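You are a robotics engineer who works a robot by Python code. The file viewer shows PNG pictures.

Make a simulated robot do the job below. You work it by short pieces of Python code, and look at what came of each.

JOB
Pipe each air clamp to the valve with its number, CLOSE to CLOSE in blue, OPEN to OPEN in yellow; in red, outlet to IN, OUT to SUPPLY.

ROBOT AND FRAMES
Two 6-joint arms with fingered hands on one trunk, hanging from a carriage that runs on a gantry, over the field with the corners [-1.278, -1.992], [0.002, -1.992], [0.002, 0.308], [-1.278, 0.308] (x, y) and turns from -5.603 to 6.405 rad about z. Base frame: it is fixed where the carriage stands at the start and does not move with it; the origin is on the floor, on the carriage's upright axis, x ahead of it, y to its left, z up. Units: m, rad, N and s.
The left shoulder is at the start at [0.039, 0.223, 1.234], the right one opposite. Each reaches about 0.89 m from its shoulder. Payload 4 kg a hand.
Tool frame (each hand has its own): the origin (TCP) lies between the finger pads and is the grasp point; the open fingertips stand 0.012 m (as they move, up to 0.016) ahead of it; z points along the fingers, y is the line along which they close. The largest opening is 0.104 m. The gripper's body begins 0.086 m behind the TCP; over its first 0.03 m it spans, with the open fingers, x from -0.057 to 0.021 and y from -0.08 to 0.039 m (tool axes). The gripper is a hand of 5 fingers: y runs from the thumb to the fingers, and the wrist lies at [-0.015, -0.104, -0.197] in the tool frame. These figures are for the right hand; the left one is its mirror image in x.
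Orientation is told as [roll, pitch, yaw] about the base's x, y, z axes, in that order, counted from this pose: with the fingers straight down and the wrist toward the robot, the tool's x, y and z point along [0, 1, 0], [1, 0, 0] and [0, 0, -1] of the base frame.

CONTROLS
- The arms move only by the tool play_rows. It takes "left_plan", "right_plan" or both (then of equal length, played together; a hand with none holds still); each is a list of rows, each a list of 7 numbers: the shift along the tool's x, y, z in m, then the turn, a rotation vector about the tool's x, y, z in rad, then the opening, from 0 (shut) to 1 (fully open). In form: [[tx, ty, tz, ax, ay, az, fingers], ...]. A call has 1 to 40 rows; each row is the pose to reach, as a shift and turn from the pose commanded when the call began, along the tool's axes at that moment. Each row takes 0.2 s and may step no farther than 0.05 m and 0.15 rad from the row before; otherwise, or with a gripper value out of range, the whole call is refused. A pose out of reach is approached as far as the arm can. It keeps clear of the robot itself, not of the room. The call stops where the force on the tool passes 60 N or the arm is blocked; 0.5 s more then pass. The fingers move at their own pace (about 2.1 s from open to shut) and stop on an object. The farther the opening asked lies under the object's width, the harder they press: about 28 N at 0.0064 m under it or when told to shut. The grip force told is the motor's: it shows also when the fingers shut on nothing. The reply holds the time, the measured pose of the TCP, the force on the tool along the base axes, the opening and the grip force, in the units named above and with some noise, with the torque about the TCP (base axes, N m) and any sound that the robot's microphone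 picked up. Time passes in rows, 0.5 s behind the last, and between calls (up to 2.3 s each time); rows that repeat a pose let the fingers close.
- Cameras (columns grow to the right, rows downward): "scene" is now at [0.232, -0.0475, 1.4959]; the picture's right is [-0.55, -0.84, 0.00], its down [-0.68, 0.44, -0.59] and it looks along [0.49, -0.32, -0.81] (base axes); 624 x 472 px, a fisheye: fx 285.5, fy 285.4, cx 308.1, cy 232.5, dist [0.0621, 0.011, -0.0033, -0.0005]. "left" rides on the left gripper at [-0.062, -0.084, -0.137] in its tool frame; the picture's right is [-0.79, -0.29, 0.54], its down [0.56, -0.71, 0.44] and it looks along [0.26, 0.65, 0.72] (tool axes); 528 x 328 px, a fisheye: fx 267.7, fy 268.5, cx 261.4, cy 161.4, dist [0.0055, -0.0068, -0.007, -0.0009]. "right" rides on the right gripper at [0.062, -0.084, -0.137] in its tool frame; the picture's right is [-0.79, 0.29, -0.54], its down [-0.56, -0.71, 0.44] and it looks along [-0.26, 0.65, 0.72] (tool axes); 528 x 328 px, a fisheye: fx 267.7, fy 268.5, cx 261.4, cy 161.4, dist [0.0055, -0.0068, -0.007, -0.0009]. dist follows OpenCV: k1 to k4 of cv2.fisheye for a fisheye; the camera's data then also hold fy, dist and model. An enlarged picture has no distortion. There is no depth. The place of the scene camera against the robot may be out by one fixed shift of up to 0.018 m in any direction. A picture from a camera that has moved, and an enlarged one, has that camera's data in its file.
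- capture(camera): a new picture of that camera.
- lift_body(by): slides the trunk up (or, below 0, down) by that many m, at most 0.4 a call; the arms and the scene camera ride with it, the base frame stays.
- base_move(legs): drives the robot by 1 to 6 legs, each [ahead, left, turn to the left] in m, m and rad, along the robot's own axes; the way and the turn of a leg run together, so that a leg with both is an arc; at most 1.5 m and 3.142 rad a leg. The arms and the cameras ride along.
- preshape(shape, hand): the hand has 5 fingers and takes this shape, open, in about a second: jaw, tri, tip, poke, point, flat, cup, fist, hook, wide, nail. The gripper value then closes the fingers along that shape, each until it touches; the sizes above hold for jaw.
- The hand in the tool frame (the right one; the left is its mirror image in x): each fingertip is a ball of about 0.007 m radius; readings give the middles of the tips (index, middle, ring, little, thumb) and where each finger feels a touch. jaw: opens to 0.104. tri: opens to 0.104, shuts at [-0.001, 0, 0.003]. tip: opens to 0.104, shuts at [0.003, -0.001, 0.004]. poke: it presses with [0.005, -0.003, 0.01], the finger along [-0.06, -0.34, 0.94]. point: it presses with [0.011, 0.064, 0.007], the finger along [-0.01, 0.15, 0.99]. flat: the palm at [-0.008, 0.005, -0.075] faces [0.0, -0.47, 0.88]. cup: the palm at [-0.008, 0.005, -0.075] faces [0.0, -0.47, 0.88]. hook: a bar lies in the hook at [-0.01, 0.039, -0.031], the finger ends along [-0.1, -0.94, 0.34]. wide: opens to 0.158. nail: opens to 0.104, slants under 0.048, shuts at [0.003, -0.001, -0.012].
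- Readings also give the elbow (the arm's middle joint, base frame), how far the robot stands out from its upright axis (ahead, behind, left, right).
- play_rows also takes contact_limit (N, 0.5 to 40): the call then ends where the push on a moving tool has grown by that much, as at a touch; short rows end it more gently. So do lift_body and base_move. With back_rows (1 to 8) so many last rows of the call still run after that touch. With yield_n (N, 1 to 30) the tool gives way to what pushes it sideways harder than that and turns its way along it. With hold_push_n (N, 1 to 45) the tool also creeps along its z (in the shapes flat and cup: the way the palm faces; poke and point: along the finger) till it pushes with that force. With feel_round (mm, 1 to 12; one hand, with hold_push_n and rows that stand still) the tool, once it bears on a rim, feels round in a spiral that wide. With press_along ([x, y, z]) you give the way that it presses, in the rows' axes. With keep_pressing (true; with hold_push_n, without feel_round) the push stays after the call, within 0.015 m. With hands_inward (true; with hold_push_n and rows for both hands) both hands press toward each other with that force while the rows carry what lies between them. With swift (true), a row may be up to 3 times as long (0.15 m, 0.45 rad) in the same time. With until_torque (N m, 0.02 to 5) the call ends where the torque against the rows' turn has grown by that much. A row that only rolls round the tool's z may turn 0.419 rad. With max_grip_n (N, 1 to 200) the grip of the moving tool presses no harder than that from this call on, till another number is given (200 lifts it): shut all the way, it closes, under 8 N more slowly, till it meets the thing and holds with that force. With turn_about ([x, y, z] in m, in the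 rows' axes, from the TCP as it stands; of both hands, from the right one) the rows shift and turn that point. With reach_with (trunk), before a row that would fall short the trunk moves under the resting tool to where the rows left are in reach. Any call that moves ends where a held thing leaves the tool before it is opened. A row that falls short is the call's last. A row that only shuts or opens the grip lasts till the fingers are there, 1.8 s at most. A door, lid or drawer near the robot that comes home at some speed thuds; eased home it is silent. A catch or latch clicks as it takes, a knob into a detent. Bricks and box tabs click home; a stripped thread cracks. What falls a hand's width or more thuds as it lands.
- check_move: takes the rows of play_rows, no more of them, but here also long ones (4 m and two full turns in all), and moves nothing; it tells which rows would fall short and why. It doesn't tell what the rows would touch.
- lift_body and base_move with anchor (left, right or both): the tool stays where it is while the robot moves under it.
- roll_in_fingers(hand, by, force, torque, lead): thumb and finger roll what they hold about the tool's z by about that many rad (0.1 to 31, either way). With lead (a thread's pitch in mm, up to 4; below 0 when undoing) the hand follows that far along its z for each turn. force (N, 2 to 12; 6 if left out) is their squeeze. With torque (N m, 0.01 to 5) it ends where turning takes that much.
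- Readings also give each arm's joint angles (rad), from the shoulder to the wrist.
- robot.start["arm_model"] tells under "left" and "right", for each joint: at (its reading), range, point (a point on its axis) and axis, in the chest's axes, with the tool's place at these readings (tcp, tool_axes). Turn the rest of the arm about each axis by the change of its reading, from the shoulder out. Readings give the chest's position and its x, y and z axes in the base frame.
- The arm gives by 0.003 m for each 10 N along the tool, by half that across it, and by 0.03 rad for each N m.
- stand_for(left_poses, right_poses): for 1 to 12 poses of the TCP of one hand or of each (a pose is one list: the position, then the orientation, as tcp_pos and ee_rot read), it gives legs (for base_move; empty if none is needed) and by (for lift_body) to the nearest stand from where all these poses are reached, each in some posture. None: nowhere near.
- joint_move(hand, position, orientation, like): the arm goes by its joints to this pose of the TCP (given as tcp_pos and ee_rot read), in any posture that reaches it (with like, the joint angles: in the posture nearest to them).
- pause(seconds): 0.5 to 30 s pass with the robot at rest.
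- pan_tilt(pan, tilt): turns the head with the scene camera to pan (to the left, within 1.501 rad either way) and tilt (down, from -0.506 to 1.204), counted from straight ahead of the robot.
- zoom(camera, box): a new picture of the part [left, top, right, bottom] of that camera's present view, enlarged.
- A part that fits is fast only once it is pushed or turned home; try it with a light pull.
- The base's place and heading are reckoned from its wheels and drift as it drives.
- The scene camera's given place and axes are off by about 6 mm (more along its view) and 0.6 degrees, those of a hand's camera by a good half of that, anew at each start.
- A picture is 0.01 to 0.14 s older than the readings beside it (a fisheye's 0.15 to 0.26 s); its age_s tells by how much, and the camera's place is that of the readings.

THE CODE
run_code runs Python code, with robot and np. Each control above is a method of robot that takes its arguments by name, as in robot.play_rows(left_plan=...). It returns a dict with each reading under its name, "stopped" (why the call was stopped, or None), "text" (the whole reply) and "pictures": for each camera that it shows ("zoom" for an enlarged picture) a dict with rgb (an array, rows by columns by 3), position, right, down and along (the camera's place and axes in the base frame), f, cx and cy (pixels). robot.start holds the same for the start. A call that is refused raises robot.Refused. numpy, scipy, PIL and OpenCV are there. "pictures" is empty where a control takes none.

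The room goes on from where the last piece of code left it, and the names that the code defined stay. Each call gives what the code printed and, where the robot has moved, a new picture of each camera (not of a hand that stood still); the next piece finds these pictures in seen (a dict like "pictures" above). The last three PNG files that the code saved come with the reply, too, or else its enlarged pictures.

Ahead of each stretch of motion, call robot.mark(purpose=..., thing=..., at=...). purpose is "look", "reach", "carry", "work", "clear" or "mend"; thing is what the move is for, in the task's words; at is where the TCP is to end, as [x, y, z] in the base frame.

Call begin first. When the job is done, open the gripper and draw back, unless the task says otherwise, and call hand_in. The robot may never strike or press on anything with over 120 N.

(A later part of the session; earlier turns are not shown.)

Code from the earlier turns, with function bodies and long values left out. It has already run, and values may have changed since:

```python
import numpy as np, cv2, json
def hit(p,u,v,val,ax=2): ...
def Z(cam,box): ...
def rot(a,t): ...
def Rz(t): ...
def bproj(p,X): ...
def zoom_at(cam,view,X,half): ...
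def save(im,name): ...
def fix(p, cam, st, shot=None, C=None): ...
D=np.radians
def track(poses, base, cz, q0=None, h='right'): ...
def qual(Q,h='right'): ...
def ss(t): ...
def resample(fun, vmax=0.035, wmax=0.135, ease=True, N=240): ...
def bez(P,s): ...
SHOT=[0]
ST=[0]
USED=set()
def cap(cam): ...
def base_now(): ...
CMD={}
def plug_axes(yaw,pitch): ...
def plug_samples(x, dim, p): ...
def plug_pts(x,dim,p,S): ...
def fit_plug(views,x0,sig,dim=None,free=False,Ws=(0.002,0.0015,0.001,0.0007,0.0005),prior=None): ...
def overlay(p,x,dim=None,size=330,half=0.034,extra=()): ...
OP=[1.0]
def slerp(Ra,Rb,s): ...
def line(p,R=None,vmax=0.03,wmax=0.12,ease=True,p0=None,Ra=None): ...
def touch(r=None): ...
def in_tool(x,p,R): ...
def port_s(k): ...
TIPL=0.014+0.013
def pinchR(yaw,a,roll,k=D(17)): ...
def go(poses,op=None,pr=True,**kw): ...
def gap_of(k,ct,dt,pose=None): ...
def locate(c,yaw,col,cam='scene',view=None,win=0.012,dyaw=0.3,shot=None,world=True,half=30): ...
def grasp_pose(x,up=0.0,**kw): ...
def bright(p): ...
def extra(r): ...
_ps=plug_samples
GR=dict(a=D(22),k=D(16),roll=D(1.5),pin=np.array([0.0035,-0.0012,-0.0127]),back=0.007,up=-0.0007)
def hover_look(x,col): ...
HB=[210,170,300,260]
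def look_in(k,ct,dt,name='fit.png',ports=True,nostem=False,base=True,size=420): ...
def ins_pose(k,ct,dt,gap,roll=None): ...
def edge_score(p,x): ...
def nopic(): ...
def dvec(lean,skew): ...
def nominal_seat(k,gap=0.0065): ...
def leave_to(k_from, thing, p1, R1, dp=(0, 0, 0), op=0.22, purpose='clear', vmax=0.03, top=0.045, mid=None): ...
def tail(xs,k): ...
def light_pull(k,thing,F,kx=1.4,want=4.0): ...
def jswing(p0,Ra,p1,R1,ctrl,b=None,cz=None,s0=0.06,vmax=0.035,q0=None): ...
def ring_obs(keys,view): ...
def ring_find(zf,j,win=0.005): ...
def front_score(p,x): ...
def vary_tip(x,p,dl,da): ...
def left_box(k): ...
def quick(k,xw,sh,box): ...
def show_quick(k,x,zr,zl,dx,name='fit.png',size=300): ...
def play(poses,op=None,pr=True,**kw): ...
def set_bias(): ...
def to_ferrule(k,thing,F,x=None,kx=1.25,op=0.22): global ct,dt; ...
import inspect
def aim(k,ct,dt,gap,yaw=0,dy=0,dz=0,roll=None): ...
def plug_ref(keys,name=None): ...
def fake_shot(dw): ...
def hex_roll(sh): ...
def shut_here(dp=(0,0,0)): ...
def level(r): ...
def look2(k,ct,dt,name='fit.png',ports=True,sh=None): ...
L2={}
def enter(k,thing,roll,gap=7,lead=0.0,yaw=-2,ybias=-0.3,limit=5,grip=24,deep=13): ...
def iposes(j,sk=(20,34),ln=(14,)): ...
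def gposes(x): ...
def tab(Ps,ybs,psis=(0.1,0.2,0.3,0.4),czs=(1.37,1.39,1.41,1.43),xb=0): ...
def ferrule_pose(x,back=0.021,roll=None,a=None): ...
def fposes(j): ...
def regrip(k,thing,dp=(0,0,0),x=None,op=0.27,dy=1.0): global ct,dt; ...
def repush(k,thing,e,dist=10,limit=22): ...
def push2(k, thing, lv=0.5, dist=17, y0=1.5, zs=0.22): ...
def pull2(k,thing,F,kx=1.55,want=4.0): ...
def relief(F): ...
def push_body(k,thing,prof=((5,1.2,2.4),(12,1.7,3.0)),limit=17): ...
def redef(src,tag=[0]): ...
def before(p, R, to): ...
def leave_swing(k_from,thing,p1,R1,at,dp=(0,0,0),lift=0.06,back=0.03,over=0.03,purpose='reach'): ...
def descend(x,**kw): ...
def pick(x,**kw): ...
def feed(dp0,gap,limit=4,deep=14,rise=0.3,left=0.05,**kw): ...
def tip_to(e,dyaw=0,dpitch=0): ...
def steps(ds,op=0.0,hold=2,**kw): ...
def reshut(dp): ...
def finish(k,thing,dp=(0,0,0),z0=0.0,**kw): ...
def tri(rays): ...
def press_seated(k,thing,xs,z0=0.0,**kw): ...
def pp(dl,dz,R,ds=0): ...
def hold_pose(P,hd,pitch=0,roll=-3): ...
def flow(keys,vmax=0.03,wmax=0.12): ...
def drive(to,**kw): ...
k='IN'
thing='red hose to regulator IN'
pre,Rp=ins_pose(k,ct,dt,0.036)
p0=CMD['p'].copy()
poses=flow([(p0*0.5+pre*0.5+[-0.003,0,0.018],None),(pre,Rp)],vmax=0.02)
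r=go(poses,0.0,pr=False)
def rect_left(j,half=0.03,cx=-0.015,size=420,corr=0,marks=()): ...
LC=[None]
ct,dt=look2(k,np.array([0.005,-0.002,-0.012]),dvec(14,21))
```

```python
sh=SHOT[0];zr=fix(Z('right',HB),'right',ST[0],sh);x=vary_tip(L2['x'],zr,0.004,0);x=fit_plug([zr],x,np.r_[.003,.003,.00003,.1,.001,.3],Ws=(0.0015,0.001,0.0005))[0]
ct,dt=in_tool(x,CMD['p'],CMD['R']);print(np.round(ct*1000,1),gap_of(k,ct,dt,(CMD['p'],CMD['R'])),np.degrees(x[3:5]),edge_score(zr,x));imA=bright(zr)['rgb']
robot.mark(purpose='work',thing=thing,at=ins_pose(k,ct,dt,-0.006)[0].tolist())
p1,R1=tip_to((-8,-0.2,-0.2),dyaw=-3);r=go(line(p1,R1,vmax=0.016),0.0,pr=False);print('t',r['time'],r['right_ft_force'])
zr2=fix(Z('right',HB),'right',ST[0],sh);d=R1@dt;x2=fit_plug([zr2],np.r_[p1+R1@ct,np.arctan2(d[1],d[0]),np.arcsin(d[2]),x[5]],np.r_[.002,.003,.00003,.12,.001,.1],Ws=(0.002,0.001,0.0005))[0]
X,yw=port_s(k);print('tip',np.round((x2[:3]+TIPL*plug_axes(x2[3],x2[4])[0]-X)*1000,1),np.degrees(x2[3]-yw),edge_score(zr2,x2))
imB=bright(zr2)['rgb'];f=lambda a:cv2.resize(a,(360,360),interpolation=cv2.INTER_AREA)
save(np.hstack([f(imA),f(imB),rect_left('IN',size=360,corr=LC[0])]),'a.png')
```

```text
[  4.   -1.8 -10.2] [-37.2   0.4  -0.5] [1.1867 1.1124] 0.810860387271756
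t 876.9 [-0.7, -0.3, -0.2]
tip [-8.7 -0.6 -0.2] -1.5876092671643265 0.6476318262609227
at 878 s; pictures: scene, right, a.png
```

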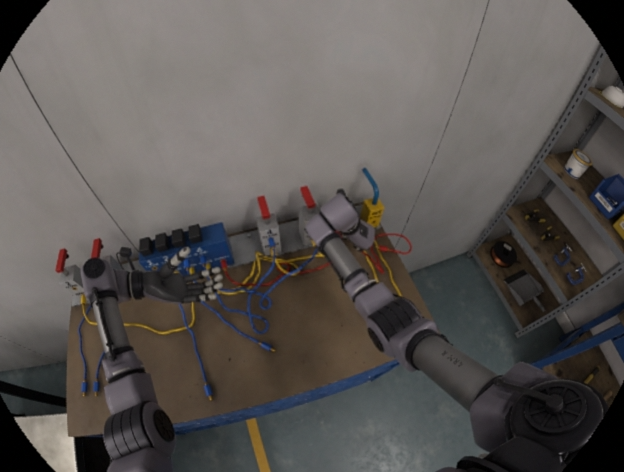

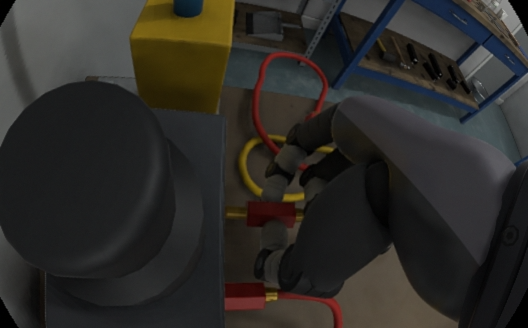

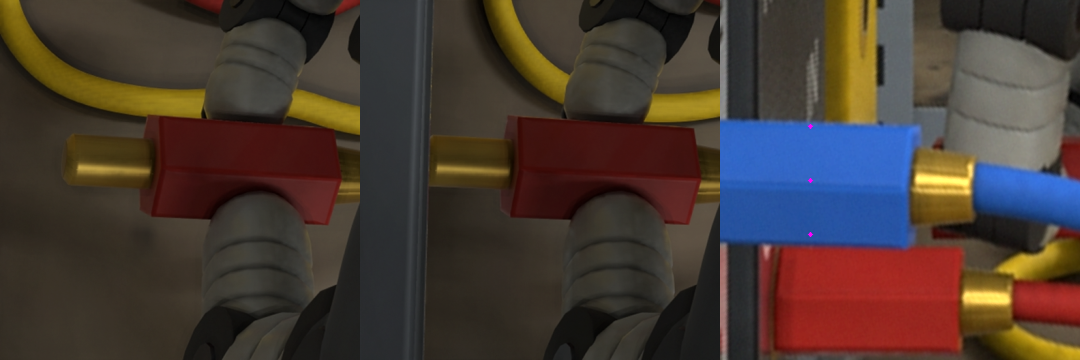

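```python
r=feed((0,0.3,0.2),8.7,limit=7,deep=11.5);touch()
save(np.hstack([f(bright(Z('right',HB))['rgb']),rect_left('IN',size=360,corr=LC[0])]),'a.png')
```

```text
feed t 882.2 stopped in row 8 ( of 10 F [-3.2, -0.6, 0.4] grip 27.9 tip [ 1.8 -0.9 -2.5] []
   tips [[0.0069, 0.0085, -0.0124], [-0.0097, -0.0018, -0.0584], [-0.004, -0.0113, -0.0145]] touch [[0.0056, 0.0065, -0.0123], None, None, None, [-0.0022, -0.007, -0.0129]]
at 882 s; pictures: scene, right, a.png
```

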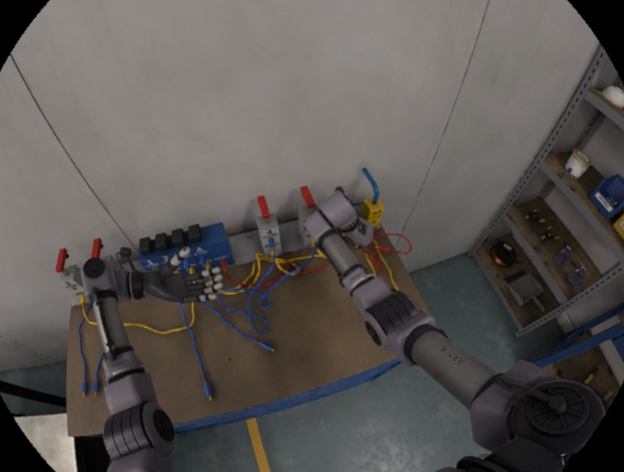

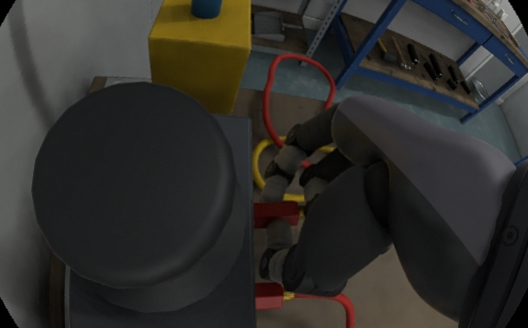

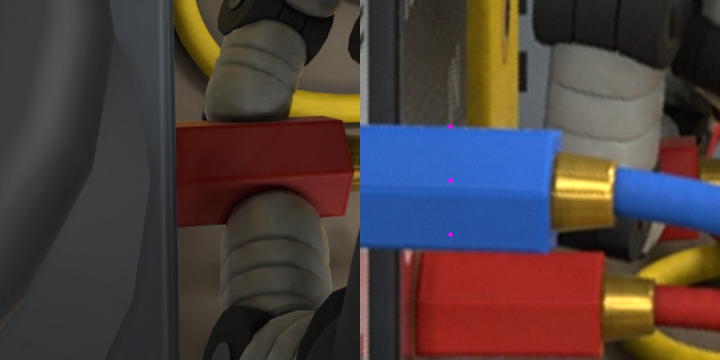

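```python
zr=fix(Z('right',[215,170,345,320]),'right',ST[0],sh);save(bright(zr)['rgb'],'r.png');save(rect_left('IN',half=0.016,cx=-0.042,size=400,corr=LC[0],marks=[port_s('IN')[0]+[-0.041,0,0]]),'a.png')
```

```text
at 882 s; pictures: r.png, a.png
```

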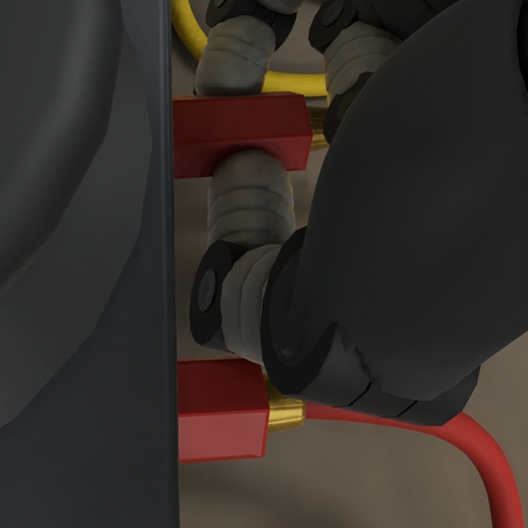

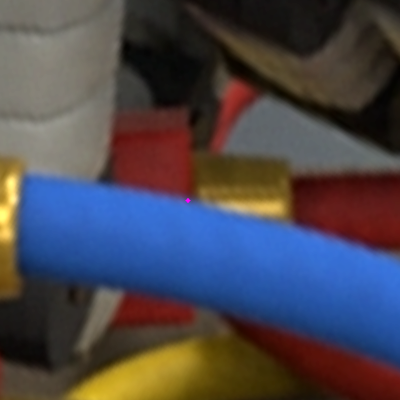

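```python
X=port_s('IN')[0];XO=port_s('OUT')[0]
a1,a2=hit(zr,172,139.5,X[2]-0.002),hit(zr,305,131,X[2]-0.0015);print((a1-X)*1000,(a2-X)*1000,'yaw',np.degrees(np.arctan2(a1[1]-a2[1],a1[0]-a2[0])),'tip y',((a1[1]+(a1[1]-a2[1])/(a1[0]-a2[0])*(X[0]-a1[0]))-X[1])*1000)
print([(np.round((hit(zr,u,v,XO[2])-XO)*1000,1)).tolist() for u,v in((178,411),(263,408.5),(303,412))]);nopic()
```

```text
[-14.5756   2.6469  -2.    ] [-42.3767   0.2592  -1.5   ] yaw 4.908854864564824 tip y 3.898754042693242
[[-14.2, 1.1, 0.0], [-29.3, 1.4, 0.0], [-36.6, 2.3, 0.0]]
at 882 s; pictures: n.png
```

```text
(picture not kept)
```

```python
def ztop(j):return 0.991 if j in('IN','OUT','AIR') else 1.02
def masked_fit(z,x0,j,sig,**kw):
    global plug_samples
    X=port_s(j)[0];o=z['position']
    def ps(x,dim,p):
        S=_ps(x,dim,p)
        if o[0]<X[0]:return S
        P=plug_pts(x,dim,p,S)[0];t=(X[0]-0.002-P[:,0])/(o[0]-P[:,0]);zc=P[:,2]+t*(o[2]-P[:,2]);return S[zc>ztop(j)+0.003]
    plug_samples=ps
    try:x=fit_plug([z],x0,sig,**kw)[0];s=edge_score(z,x)
    finally:plug_samples=_ps
    return x,s
def tip_y(j,x0,sh,show=True):
    zr=fix(Z('right',HB),'right',ST[0],sh);X,yw=port_s(j)
    C=[masked_fit(zr,x0+[dx,dy,0,D(da),0,0],j,np.r_[.002,.003,.00003,.12,.001,.1],Ws=(0.002,0.001,0.0005)) for dx in(0,-0.002) for dy,da in((0,0),(0.001,4),(-0.001,-4))]
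    x,s=max(C,key=lambda a:a[1]);e=(x[:3]+TIPL*plug_axes(x[3],x[4])[0]-X)*1000;print('tip',np.round(e,1),'yaw %.1f score %.2f'%(np.degrees(x[3]-yw),s))
    return x,e,overlay(bright(zr),x,size=360,half=0.03)
pa=CMD['p'].copy();Ra=CMD['R'].copy();tp=X+[0,0.003,-0.002];Rr=Rz(D(-3.5))
P1=(pa+[-0.003,0,0],Ra);P2=(tp+Rr@(pa-tp)+[-0.004,-0.0026,0.0012],Rr@Ra)
r=go([P1,P2,P2],0.0,pr=False);print(r['time'],r['right_ft_force'],r['right_grip_force']);touch()
x3,e,im=tip_y('IN',np.r_[X+[-0.0295,0.001,-0.0005],yw+D(1.5),D(-1.5),x[5]],sh)
save(np.hstack([im,rect_left('IN',half=0.016,cx=-0.042,size=360,corr=LC[0],marks=[port_s('IN')[0]+[-0.041,0,0]])]),'a.png')
```

```text
883.3 [0.3, 0.1, 0.7] 12.5
   tips [[0.0067, 0.0103, -0.0112], [-0.0097, -0.0018, -0.0584], [-0.0027, -0.0127, -0.0126]] touch [[0.0048, 0.0054, -0.0125], None, None, None, [-0.0008, -0.0066, -0.0132]]
tip [-1.7  0.6 -1.2] yaw -0.7 score 0.81
at 883 s; pictures: scene, right, a.png
```

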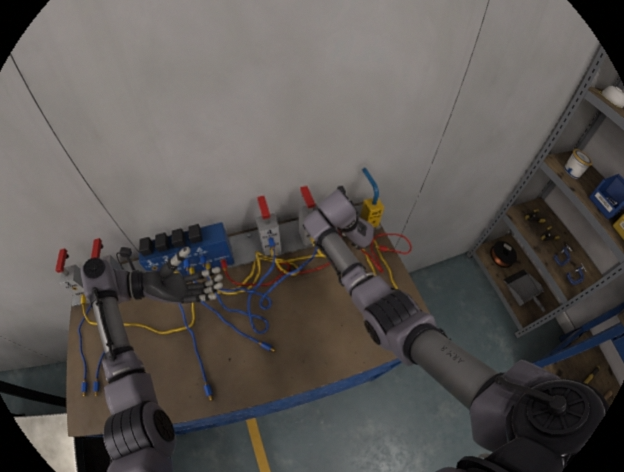

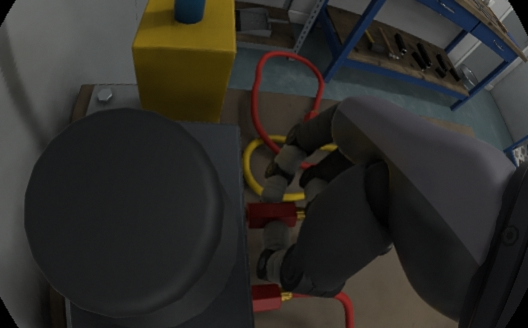

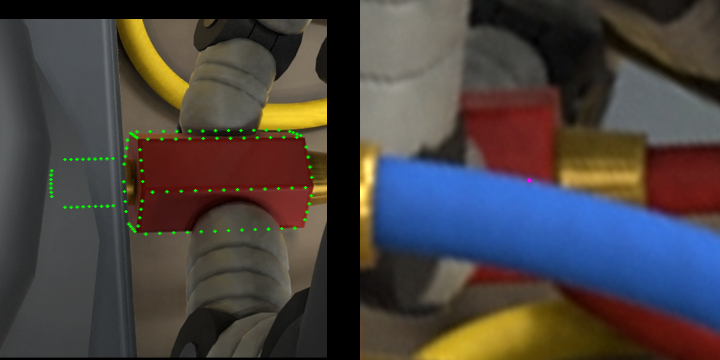

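```python
im=rect_left('IN',half=0.028,cx=-0.026,size=672,corr=LC[0],marks=[port_s('IN')[0]+[-0.041,0,0],XO,XO+[-0.0285,0,0],XO+[-0.0365,0,0]]);save(im,'a.png')
```

```text
at 883 s; pictures: a.png
```

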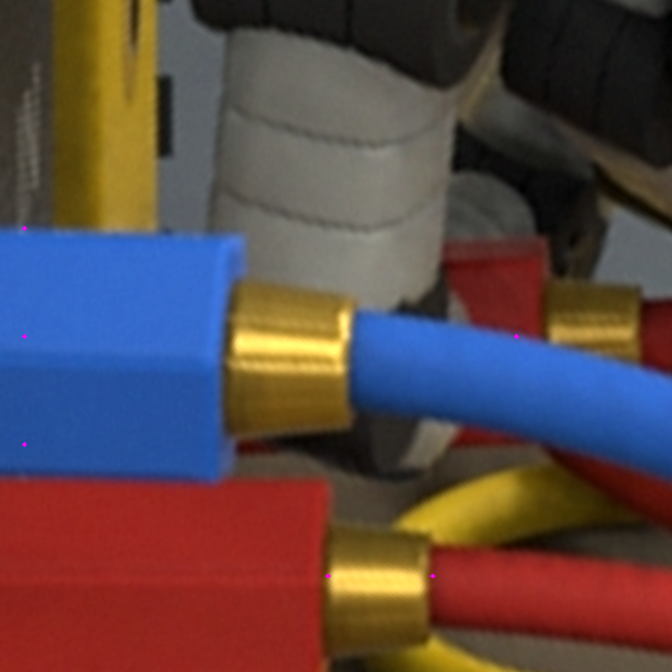

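```python
pa=CMD['p'].copy();Ra=CMD['R'].copy();tp=X+[-0.002,0,-0.0015];Rr=rot([0,-1.,0],D(2));pb=tp+Rr@(pa-tp)+[0,-0.0003,0.0015];Rb=Rr@Ra
poses=[(pb,Rb)]+[(pb+np.array([a,0.06*max(0,a-4),0.3*max(0,a-4)])/1000,Rb) for a in(1.5,3.5,5.5,7.5,9.5,11.5,13)]
r=go(poses+poses[-1:],0.0,pr=False,contact_limit=8);print(r['time'],r['stopped'],r['right_ft_force'],r['right_grip_force']);touch()
save(np.hstack([f(bright(Z('right',HB))['rgb']),rect_left('IN',half=0.028,cx=-0.026,size=360,corr=LC[0],marks=[X+[-0.041,0,0],X+[-0.035,0,0]])]),'a.png')
```

```text
885.4 None [-4.9, -1.2, -3.1] 27.8
   tips [[0.0067, 0.0103, -0.0112], [-0.0097, -0.0018, -0.0584], [-0.0043, -0.0098, -0.0142]] touch [[0.0042, 0.0063, -0.0107], None, None, None, [-0.0018, -0.0057, -0.0131]]
at 885 s; pictures: scene, right, a.png
```

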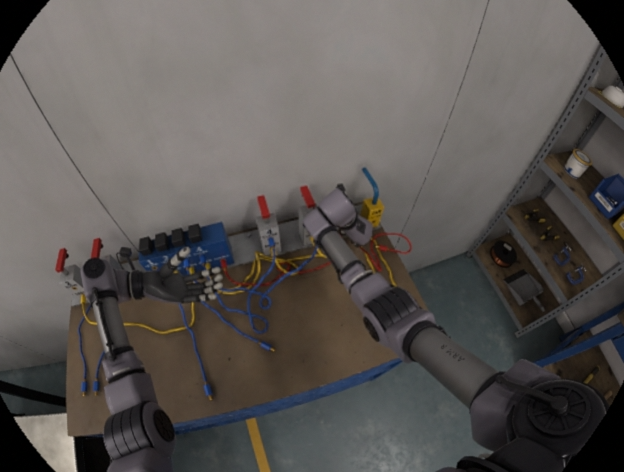

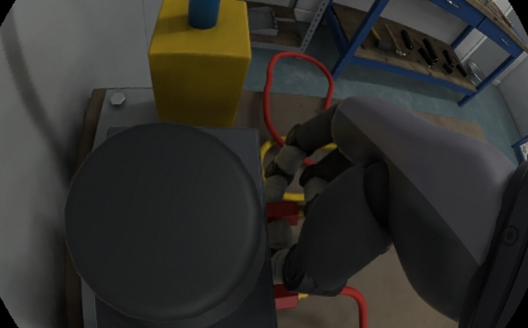

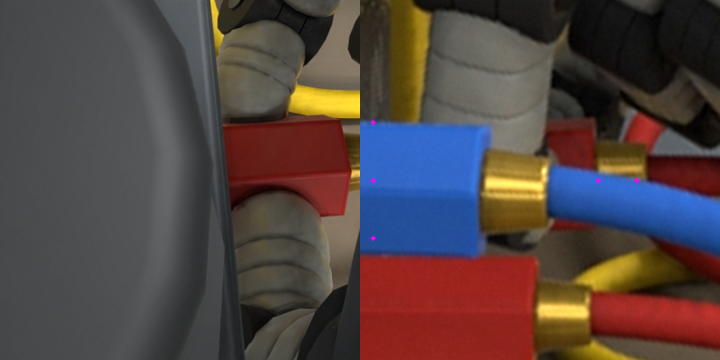

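```python
r=regrip(k,thing,dp=(0.5,0,-1.0),x=nominal_seat(k,0.0072)+[0,0.0003,-0.0005,0,0,0],op=0.25)
def both(k,name='a.png',keep=None):
    vf=fix(cap('right'),'right',ST[0]);z=zoom_at('right',vf,port_s(k)[0]+[-0.022,0,0],52);a=cv2.resize(np.clip(bright(z)['rgb']*1.4,0,255).astype(np.uint8),(400,400),interpolation=cv2.INTER_AREA)
    save(np.hstack([a,rect_left(k,half=0.026,size=400,cx=-0.02,corr=L2.get('corr',0) if LC[0] is None else LC[0])]),name)
both(k)
```

```text
t 888.3  F [1.2, 1.0, 0.2] None tip [ 6.9 -0.8 -2.8] []
at 888 s; pictures: scene, right, a.png
```

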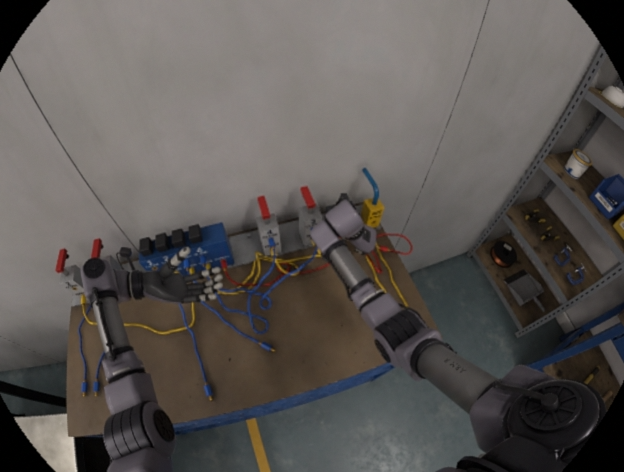

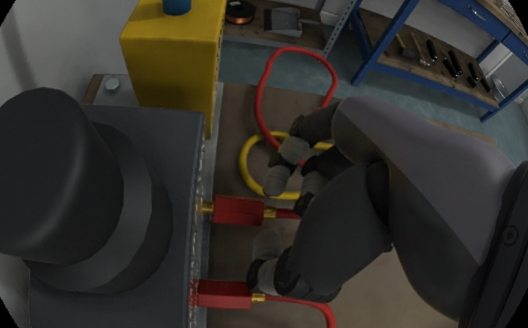

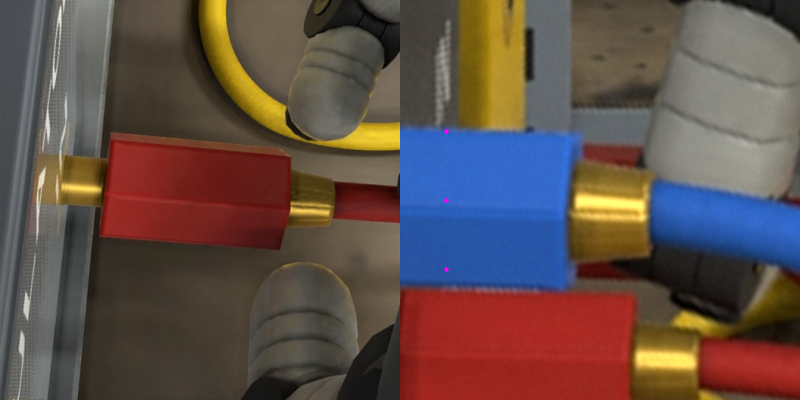

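```python
F=finish(k,thing,dp=(-1.2,0,-0.5),y0=0.8,zs=0.19,dist=18)
```

```text
shut t 891.0 F [1.5, -0.9, 0.8] w 0.0029 grip 28.7
   tips [[0.0065, 0.0056, -0.0135], [-0.0104, -0.0026, -0.0588], [0.0, -0.0106, -0.0138]] touch [[0.0059, 0.0012, -0.0128], None, None, None, [0.0035, -0.0066, -0.0149]]
level -0.2000000000000005
push t 893.1  from [ 4.6  0.3 -1. ] F [-18.02  -2.46  -1.56] grip 28.1 tip [13.4 -0.4 -3.8] ['heard: snap']
glide [-14.2  -2.4  -4. ] t 894.4 F [ 3.76 -0.98 -1.62] grip 28.0 tip [11.6 -1.  -0.6]
at 894 s; pictures: scene, right, a.png
```

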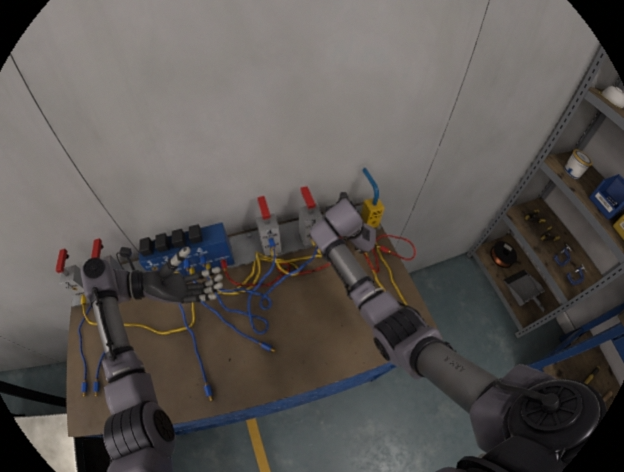

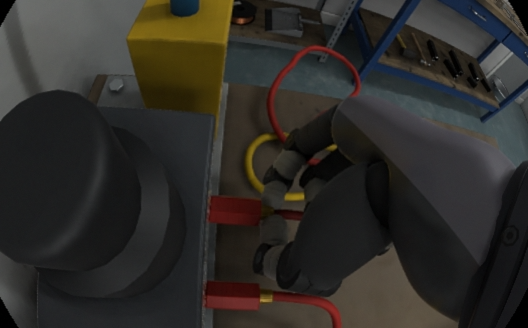

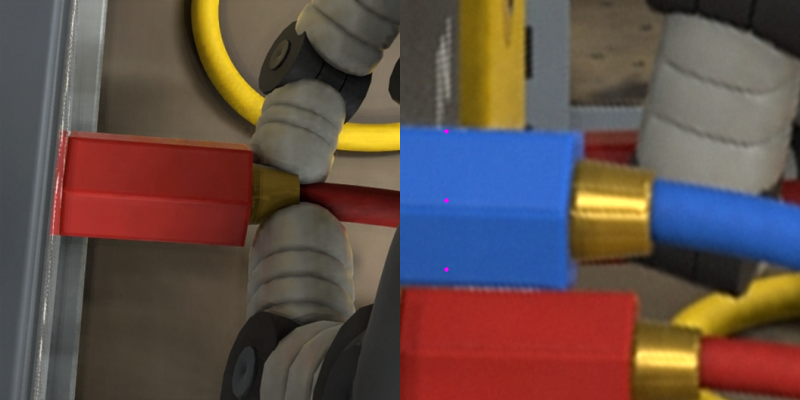

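```python
USED.add('IN');vs=fix(cap('scene'),'scene',ST[0]);zs_=fix(zoom_at('scene',vs,np.array([0.60,-1.05,0.89]),42),'scene',ST[0]);save(bright(zs_)['rgb'],'t1.png')
vl=fix(cap('left'),'left',ST[0]);zl_=fix(zoom_at('left',vl,np.array([0.61,-1.03,0.90]),34),'left',ST[0]);save(bright(zl_)['rgb'],'t3.png')
```

```text
at 894 s; pictures: t1.png, t3.png
```

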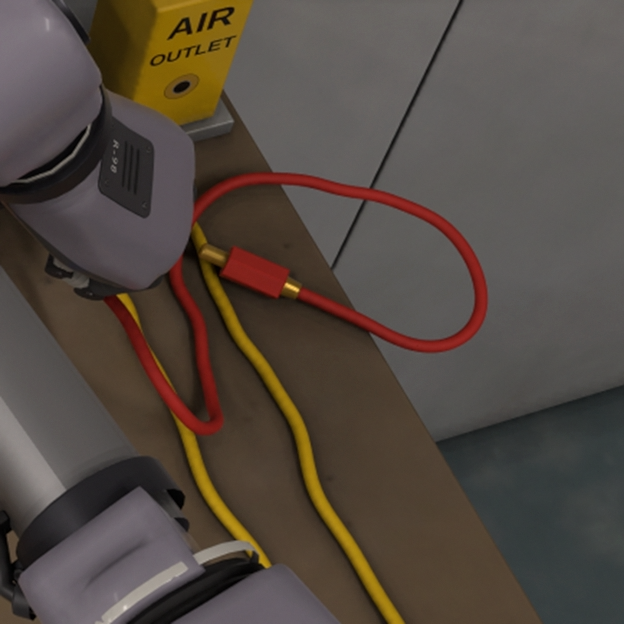

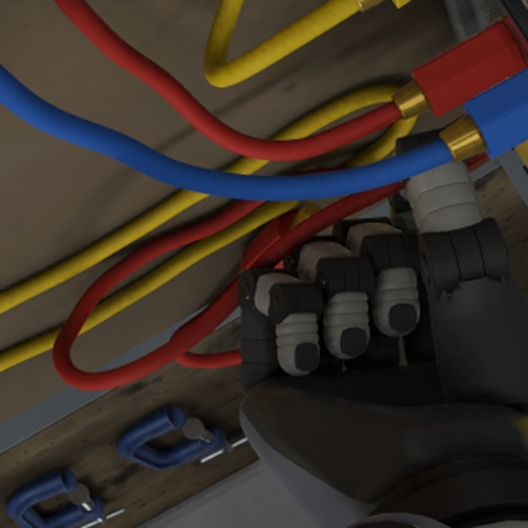

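```python
c=hit(zs_,254,272,0.8885);t_=hit(zs_,203,252,0.890);yaw=np.arctan2(t_[1]-c[1],t_[0]-c[0]);print(c,np.degrees(yaw))
x1,z=locate(c[:2],yaw,'r',win=0.008,world=False,half=16);x1[3]%=2*np.pi
for dz,pt_ in((0,0),(0.002,5),(0.004,10)):
    x=fit_plug([z],vary_tip(x1,z,0,0)+[0,0,dz,0,D(pt_),0],np.r_[.003,.003,.0003,.1,.02,.3])[0];print(np.round(x,4),edge_score(z,x))
save(overlay(bright(z),x1,size=400,half=0.04),'fit.png')
print('edge',hit(zs_,372,335,0.880),hit(zs_,280,185,0.880),'yellow',[np.round(hit(zs_,u,v,0.8835)[:2],3).tolist() for u,v in((200,235),(212,285),(235,335),(280,395))],'red',[np.round(hit(zs_,u,v,0.886)[:2],3).tolist() for u,v in((198,212),(230,183),(275,178),(176,270))])
GR.update(a=D(16),back=0.007);b,cz=base_now();print(qual(track(gposes(x1),b,cz)))
G,RG=grasp_pose(x1);T=np.array([[0.007,0.0165,-0.012],[0.001,-0.019,-0.013]]);print(np.round(G+T@RG.T,3),np.round(G+RG@[0.062,-0.084,-0.137],3))
```

```text
[ 0.6235 -1.0402  0.8885] 48.40826501064119
plug scene [ 0.6228 -1.0404  0.8883] yaw 42.4 pitch -0.3 inl 0.77 score 1.26
[ 0.623  -1.0407  0.8883  0.7535 -0.0124 -0.2708] 0.8889164795522683
[ 0.6222 -1.0394  0.8903  0.8031  0.0697 -0.2704] 0.8727823220034864
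[ 0.6221 -1.04    0.8923  0.6799  0.1669 -0.2424] 0.6201083927834911
edge [ 0.5796 -1.0815  0.88  ] [ 0.6702 -1.0804  0.88  ] yellow [[0.653, -1.028], [0.625, -1.02], [0.597, -1.018], [0.562, -1.024]] red [[0.664, -1.031], [0.675, -1.054], [0.671, -1.077], [0.637, -1.007]]
(np.float64(0.68), 0.13)
[[ 0.627 -1.061  0.884]
 [ 0.609 -1.029  0.887]] [ 0.617 -0.971  1.027]
at 894 s; pictures: fit.png
```

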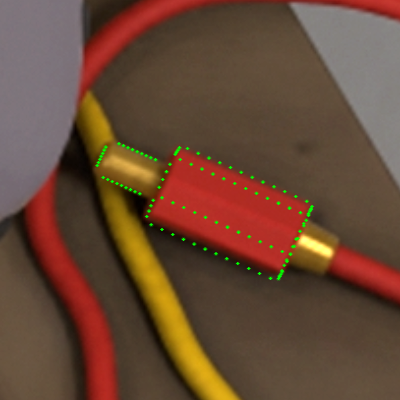

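```python
kw=dict(roll=D(-3));G,RG=grasp_pose(x1,**kw)
r=leave_to('IN','red hose: its other end',G+[0,0,0.045],RG,dp=relief(F),op=0.19,purpose='reach',mid=G+[0,0,0.10])
x2=hover_look(x1,'r');x2[3]%=2*np.pi
```

```text
t 897.0  F [0.7, -0.2, 0.4] []
   camera pose - aim mm [ 2.1  0.6 -2.4] [4.6 1.  1.8]
plug right [ 0.6235 -1.0383  0.8883] yaw 45.3 pitch 0.2 inl 0.55 score 1.23
   vs scene mm [ 0.6  2.1 -0. ] deg 3.0
at 897 s; pictures: scene, right, fit.png
```

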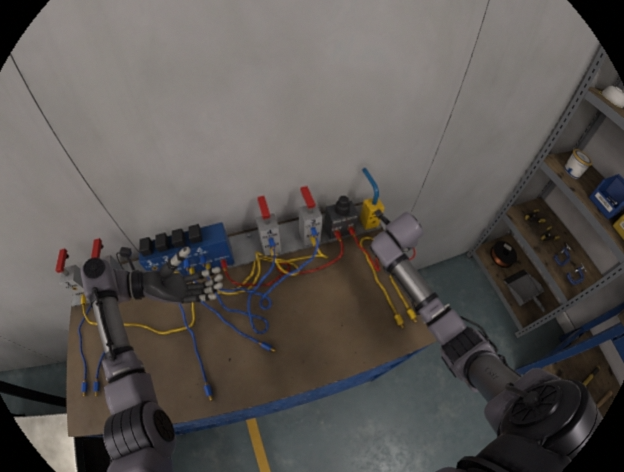

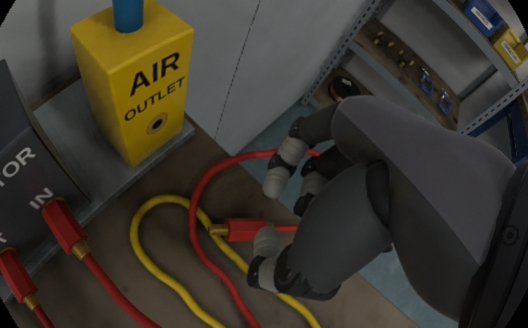

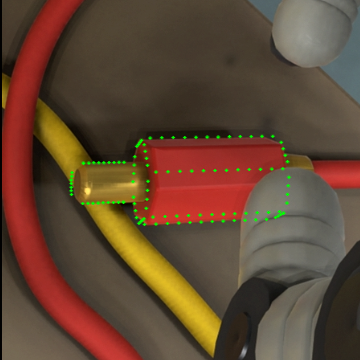

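```python
x1=x2.copy();x1[:2]=0.7*x2[:2]+0.3*np.array([0.6228,-1.0404]);x1[3]=D(45);r=pick(x1,up=0.0008,**kw)
```

```text
t 899.3  tcp [0.6179, -1.0449, 0.8763] aim [ 0.6176 -1.0432  0.8729] mean F [-0.71, -0.83, 3.65] T [-0.08, -0.05, -0.01]
   tips [[0.0072, 0.0148, -0.0126], [-0.0092, -0.004, -0.0471], [0.0002, -0.0183, -0.0129]] touch [[0.0031, 0.0195, -0.0061], None, None, None, None]
landed False
at 899 s; pictures: scene, right, r.png
```

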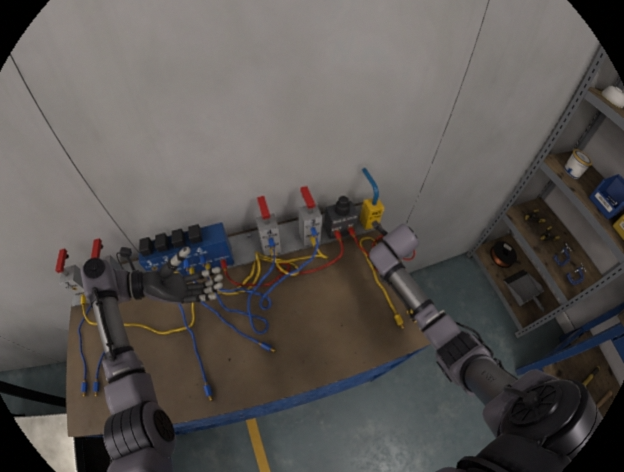

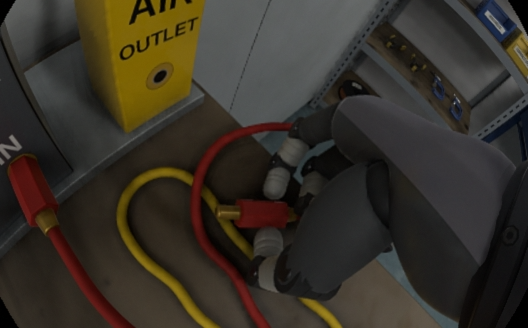

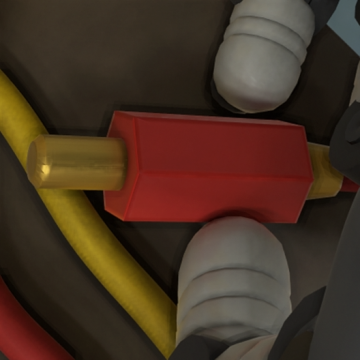

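```python
pinw=CMD['p']+CMD['R']@GR['pin'];Rn=pinchR(x1[3],D(20),D(-1.5),GR['k']);p=pinw-Rn@GR['pin']+[0,0,-0.001]
r=play([(p,Rn)]*4,[OP[0],0,0,0],pr=False);print('t',r['time'],r.get('right_mean force'),'w',r['right_width'],'grip',r['right_grip_force']);touch()
k='AIR';dt=dvec(15,23);ct=np.array([0.003,-0.0013,-0.0135])+dt*0.007
c_,d_=look_in(k,ct,dt,ports=False,base=False,size=340)
```

```text
t 901.4 [0.41, -0.58, 2.57] w 0.0096 grip 27.6
   tips [[0.0067, 0.0084, -0.0135], [-0.0099, -0.0038, -0.0557], [-0.0026, -0.0116, -0.0142]] touch [[0.0047, 0.0072, -0.0139], None, None, None, [0.0001, -0.0085, -0.0139]]
held [  7.8  -4.4 -12.9] tip [ 30.6 -16.6  -5.3] lean 16.4 skew 28.2 | tip rel port [-73.1  15.5 -34.4] yaw,pitch [49.   3.6] [(0.79, 0.83, 3.6), (0.78, 0.82, 3.3), (0.78, 0.82, 3.5)]
at 902 s; pictures: scene, right, fit.png
```

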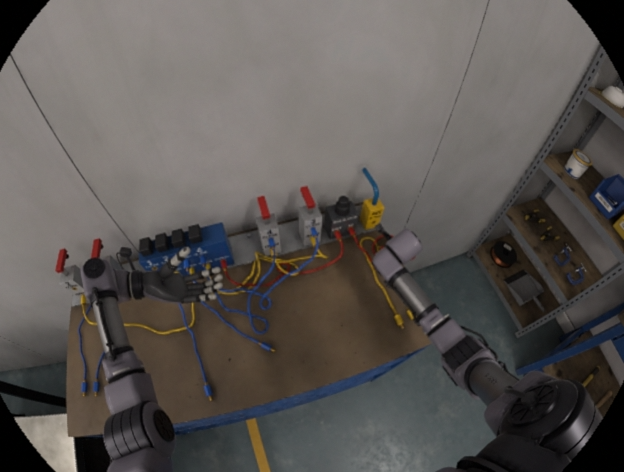

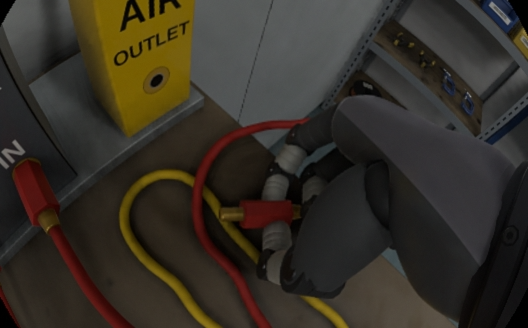

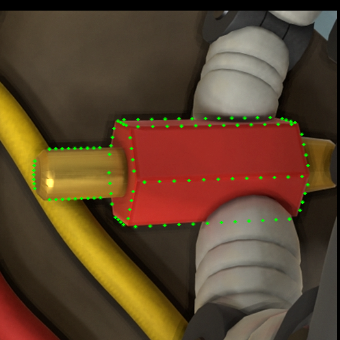

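```python
thing='red hose to the air outlet';RI=D(-3);PIT=D(2);ct,dt=c_,dvec(15,27)
pre,Rp=ins_pose(k,ct,dt,0.032);p0=CMD['p'].copy();Ra=CMD['R'].copy()
poses=resample(lambda s:(bez([p0,p0+[0,0,0.04],pre+[-0.012,0,0.006],pre],s),slerp(Ra,Rp,ss(np.clip((s-0.1)/0.9,0,1)))),0.012,0.125,N=40)
robot.mark(purpose='carry',thing=thing,at=ins_pose(k,ct,dt,-0.007)[0].tolist())
r=go(poses,0.0,pr=False);print('t',r['time'],r['stopped'] or '','F',r['right_ft_force'],'w',r['right_width'],'grip',r['right_grip_force'],extra(r));touch()
LC[0]=np.array([0.004,0,-0.0021]);ct,dt=look2(k,ct,dt);set_bias()
```

```text
t 904.0  F [-0.3, 0.7, -0.4] w 0.0078 grip 11.9 []
   tips [[0.0063, 0.0089, -0.0122], [-0.0099, -0.0017, -0.0592], [-0.0022, -0.013, -0.0134]] touch [[0.005, 0.0054, -0.0116], None, None, None, [-0.0002, -0.0077, -0.0128]]
pnp [] shift mm [0. 0. 0.] rms None
held [  7.7  -5.  -11.6] lean 15.4 skew 29.2 low by -0.5 | tip rel port [-32.5   1.6  -0.1] reading [-33.1   0.9   0.7] yaw,pitch [2.4 1.8] | scores right 0.72 left 0.72 ring 0.14 [-8. 10.] dl -0.6 dx -1.0
   aim minus true, mm [ 0.7 -1.1  0.1]
at 904 s; pictures: scene, right, fit.png
```

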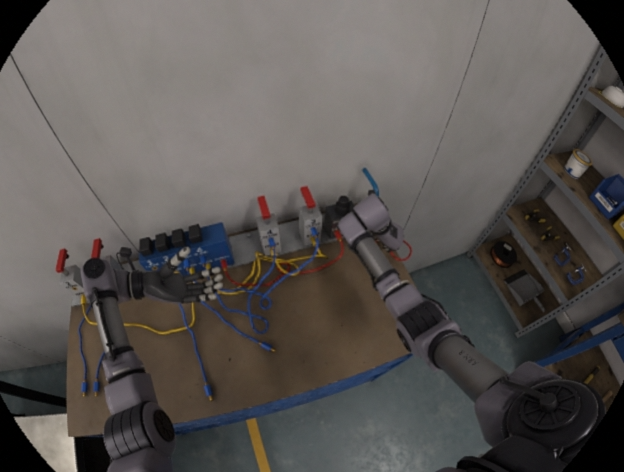

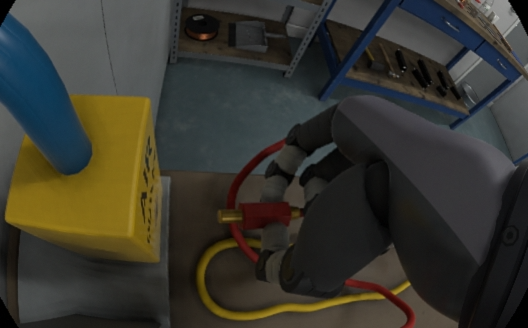

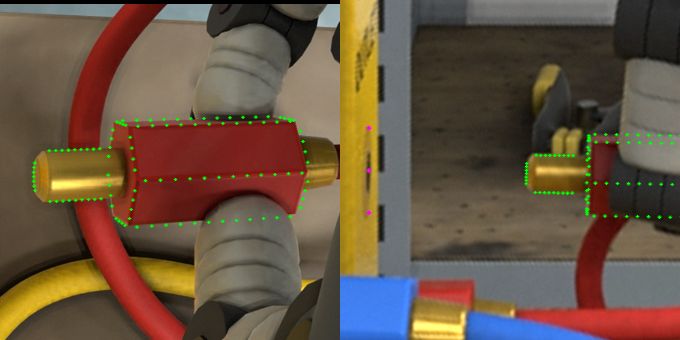

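```python
def port_zoom(j,sh=None,half=16,size=400):
    X,yw=port_s(j);z=fix(zoom_at('right',fix(cap('right'),'right',ST[0],sh),X,half),'right',ST[0],sh);im=np.clip(bright(z)['rgb']*1.2,0,255).astype(np.uint8).copy()
    for a in(-0.009,-0.004,0,0.004,0.009):
        u=bproj(z,X+[0,a,0]);cv2.circle(im,(int(u[0]*4),int(u[1]*4)),9,(255,0,255),-1,cv2.LINE_AA,2)
    print('px/mm',np.linalg.norm(bproj(z,X+[0,0.001,0])-bproj(z,X))*size/im.shape[0],'cam',np.round((z['position']-X)*1000));return cv2.resize(im,(size,size),interpolation=cv2.INTER_AREA)
save(port_zoom('AIR'),'a.png')
pe,Re=aim(k,ct,dt,-8,yaw=-3);print('cam at end',np.round(pe+Re@[0.062,-0.084,-0.137],3),port_s(k)[0])
```

```text
px/mm 10.991647221322117 cam [-12.  37. 143.]
cam at end [ 0.739 -1.002  1.072] [ 0.7119 -1.0362  0.9252]
at 904 s; pictures: a.png
```

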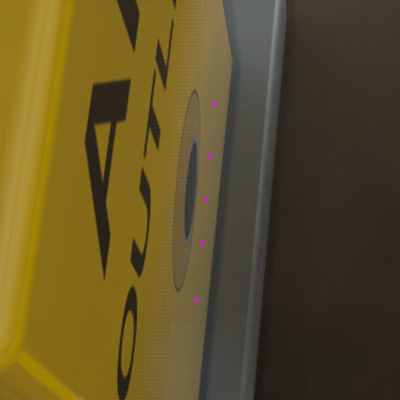

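```python
def quick(k,xw,sh,box):
    st=ST[0];X,yw=port_s(k);zl=fix(Z('left',box),'left',st);zr=fix(Z('right',HB),'right',st,sh);zl['position']=zl['position']+L2.get('corr',0);sr=0
    C=[masked_fit(zr,xw+[0,dy,0,dy*25,0,0],k,np.r_[.002,.003,.00003,.12,.001,.1],Ws=(0.002,0.001,0.0005)) for dy in(-0.001,0.0015)];x0,s0=max(C,key=lambda a:a[1])
    sl,dl,dx=max((front_score(zl,vary_tip(x0,zr,dl,0)+[dx,0,0,0,0,0]),dl,dx) for dl in np.arange(-0.004,0.0041,0.0004) for dx in(-0.001,0,0.001,0.002));x=vary_tip(x0,zr,dl,0)
    e=Rz(-yw)@(x[:3]+TIPL*plug_axes(x[3],x[4])[0]-X)*1000;return e,x,zr,zl,(s0,sl,sr,dl*1000,dx)
def line_up(k,thing,roll,gap=7,yaw=-2,lead=0.0):
    sh=SHOT[0];box=left_box(k);X,yw=port_s(k);p1,R1=aim(k,ct,dt,gap,yaw=yaw,dy=lead)
    robot.mark(purpose='work',thing=thing,at=ins_pose(k,ct,dt,-0.006)[0].tolist())
    r=go(line(p1,R1,vmax=0.016,wmax=0.1),0.0,pr=False);d=R1@dt
    e,x,zr,zl,info=quick(k,np.r_[p1+R1@ct,np.arctan2(d[1],d[0]),np.arcsin(d[2]),roll],sh,box)
    print('t',r['time'],'grip',r['right_grip_force'],'quick: tip',np.round(e,1),'yaw,pitch',np.round(np.degrees([x[3]-yw,x[4]]),1),'scores',np.round(info[:4],2));show_quick(k,x,zr,zl,info[4]);return e,info
sh=fake_shot([-1.7,0.8,0]);LC[0]=np.array([0.004,0,-0.0012]);ct,dt=look2(k,ct,dt,ports=False,sh=sh);set_bias()
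e,info=line_up(k,thing,L2['x'][5],yaw=-3)
```

```text
held [  8.2  -6.2 -13.5] lean 17.2 skew 28.0 low by -2.7 | tip rel port [-33.9   2.7   1.2] reading [-32.7   1.2   2. ] yaw,pitch [1.3 0. ] | scores right 0.67 left 0.72 ring 0.14 [-8. 10.] dl 0.7 dx 0.0
   aim minus true, mm [ 2.4 -1.9  0.1]
t 905.1 grip 12.7 quick: tip [-6.9 -1.2 -0.8] yaw,pitch [-2.8  2. ] scores [ 0.64  0.68  0.   -0.8 ]
at 905 s; pictures: scene, right, fit.png
```

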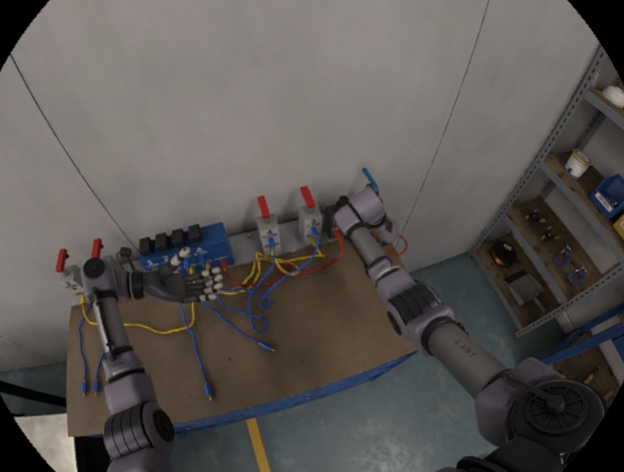

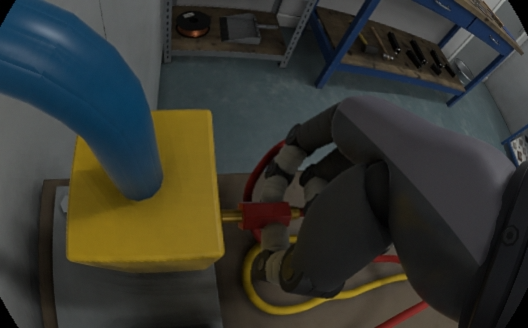

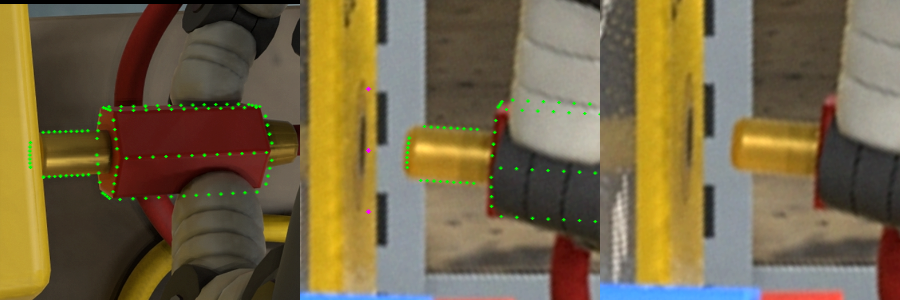

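```python
r=feed((0,0.7,1.2),6.9,limit=8,deep=11.5);touch();both(k)
```

```text
feed t 907.3  of 9 F [-5.5, -2.3, -1.7] grip 27.6 tip [ 9.8 -1.   2.7] []
   tips [[0.0076, 0.0096, -0.012], [-0.0099, -0.0017, -0.0592], [-0.006, -0.0102, -0.0139]] touch [[0.0048, 0.0068, -0.013], None, None, None, [-0.0024, -0.0056, -0.0139]]
at 907 s; pictures: scene, right, a.png
```

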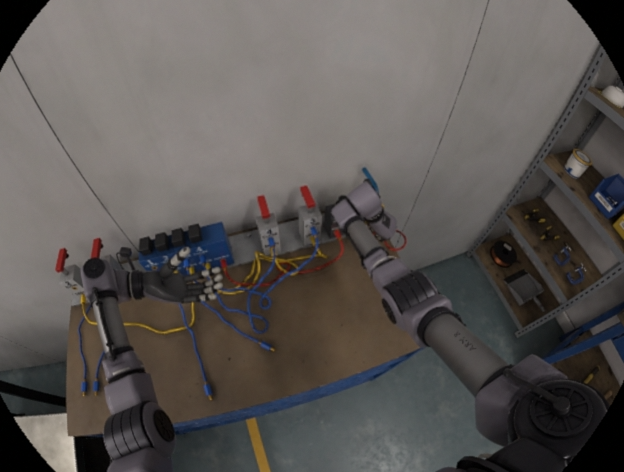

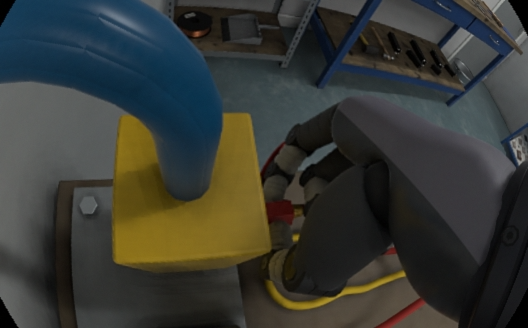

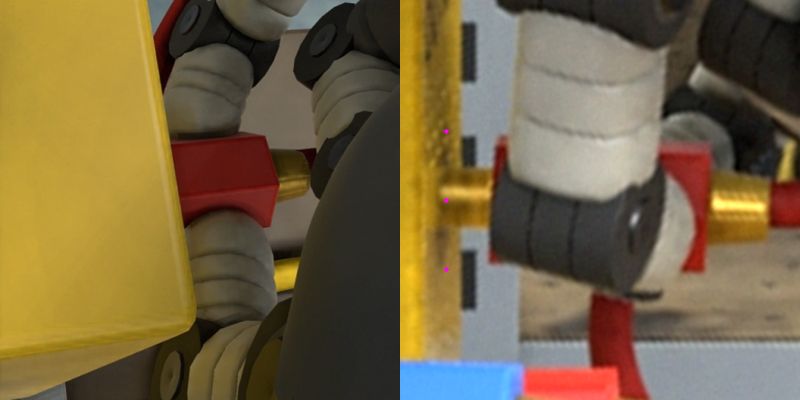

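```python
r=regrip(k,thing,dp=(0.5,0,0),x=nominal_seat(k,0.0072)+[0,-0.0005,-0.001,0,0,0],op=0.26);both(k)
```

```text
t 909.6  F [-0.1, -0.2, 0.6] None tip [ 6.4 -2.1 -1.3] []
at 910 s; pictures: scene, right, a.png
```

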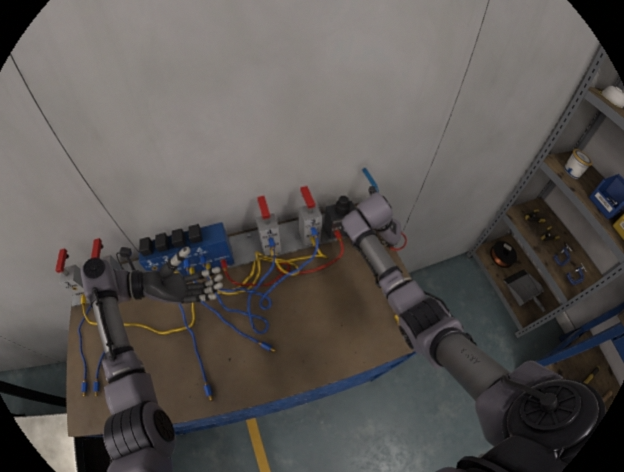

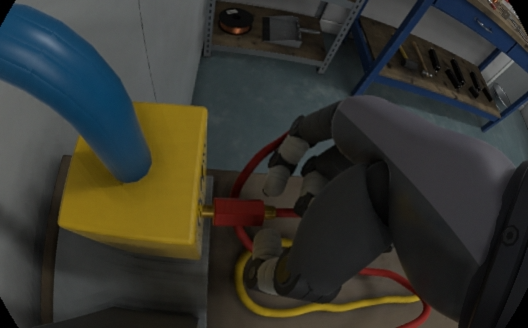

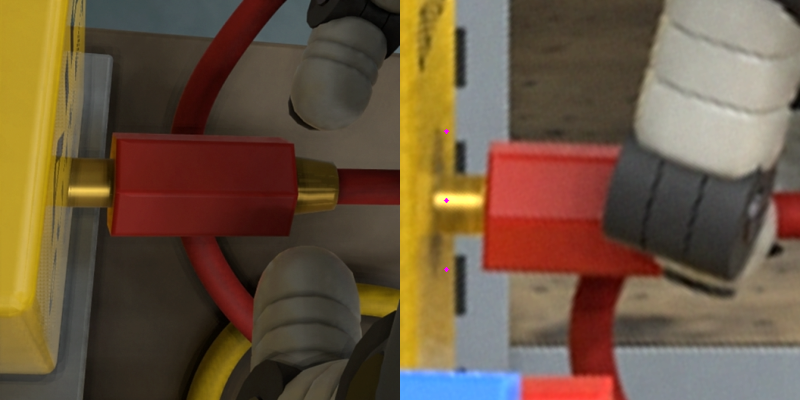

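```python
F=finish(k,thing,dp=(-2.2,0,-1.5),y0=1.2,zs=0.2,dist=18.5,z0=-0.7)
```

```text
shut t 914.4 F [0.9, 0.1, 0.3] w 0.0033 grip 27.8
   tips [[0.006, 0.0065, -0.0121], [-0.0099, -0.0041, -0.051], [0.0003, -0.0103, -0.0139]] touch [[0.0058, 0.0018, -0.0125], None, None, None, [0.0027, -0.006, -0.014]]
level -0.2500000000000011
push t 916.6  from [ 3.6 -0.5 -2.5] F [-19.29  -2.69  -0.3 ] grip 27.9 tip [13.2 -2.1 -2.6] ['heard: snap']
glide [-15.   -2.6  -3.7] t 917.9 F [ 3.71 -0.69 -0.81] grip 27.9 tip [12.2 -1.6 -0.5]
at 918 s; pictures: scene, right, a.png
```

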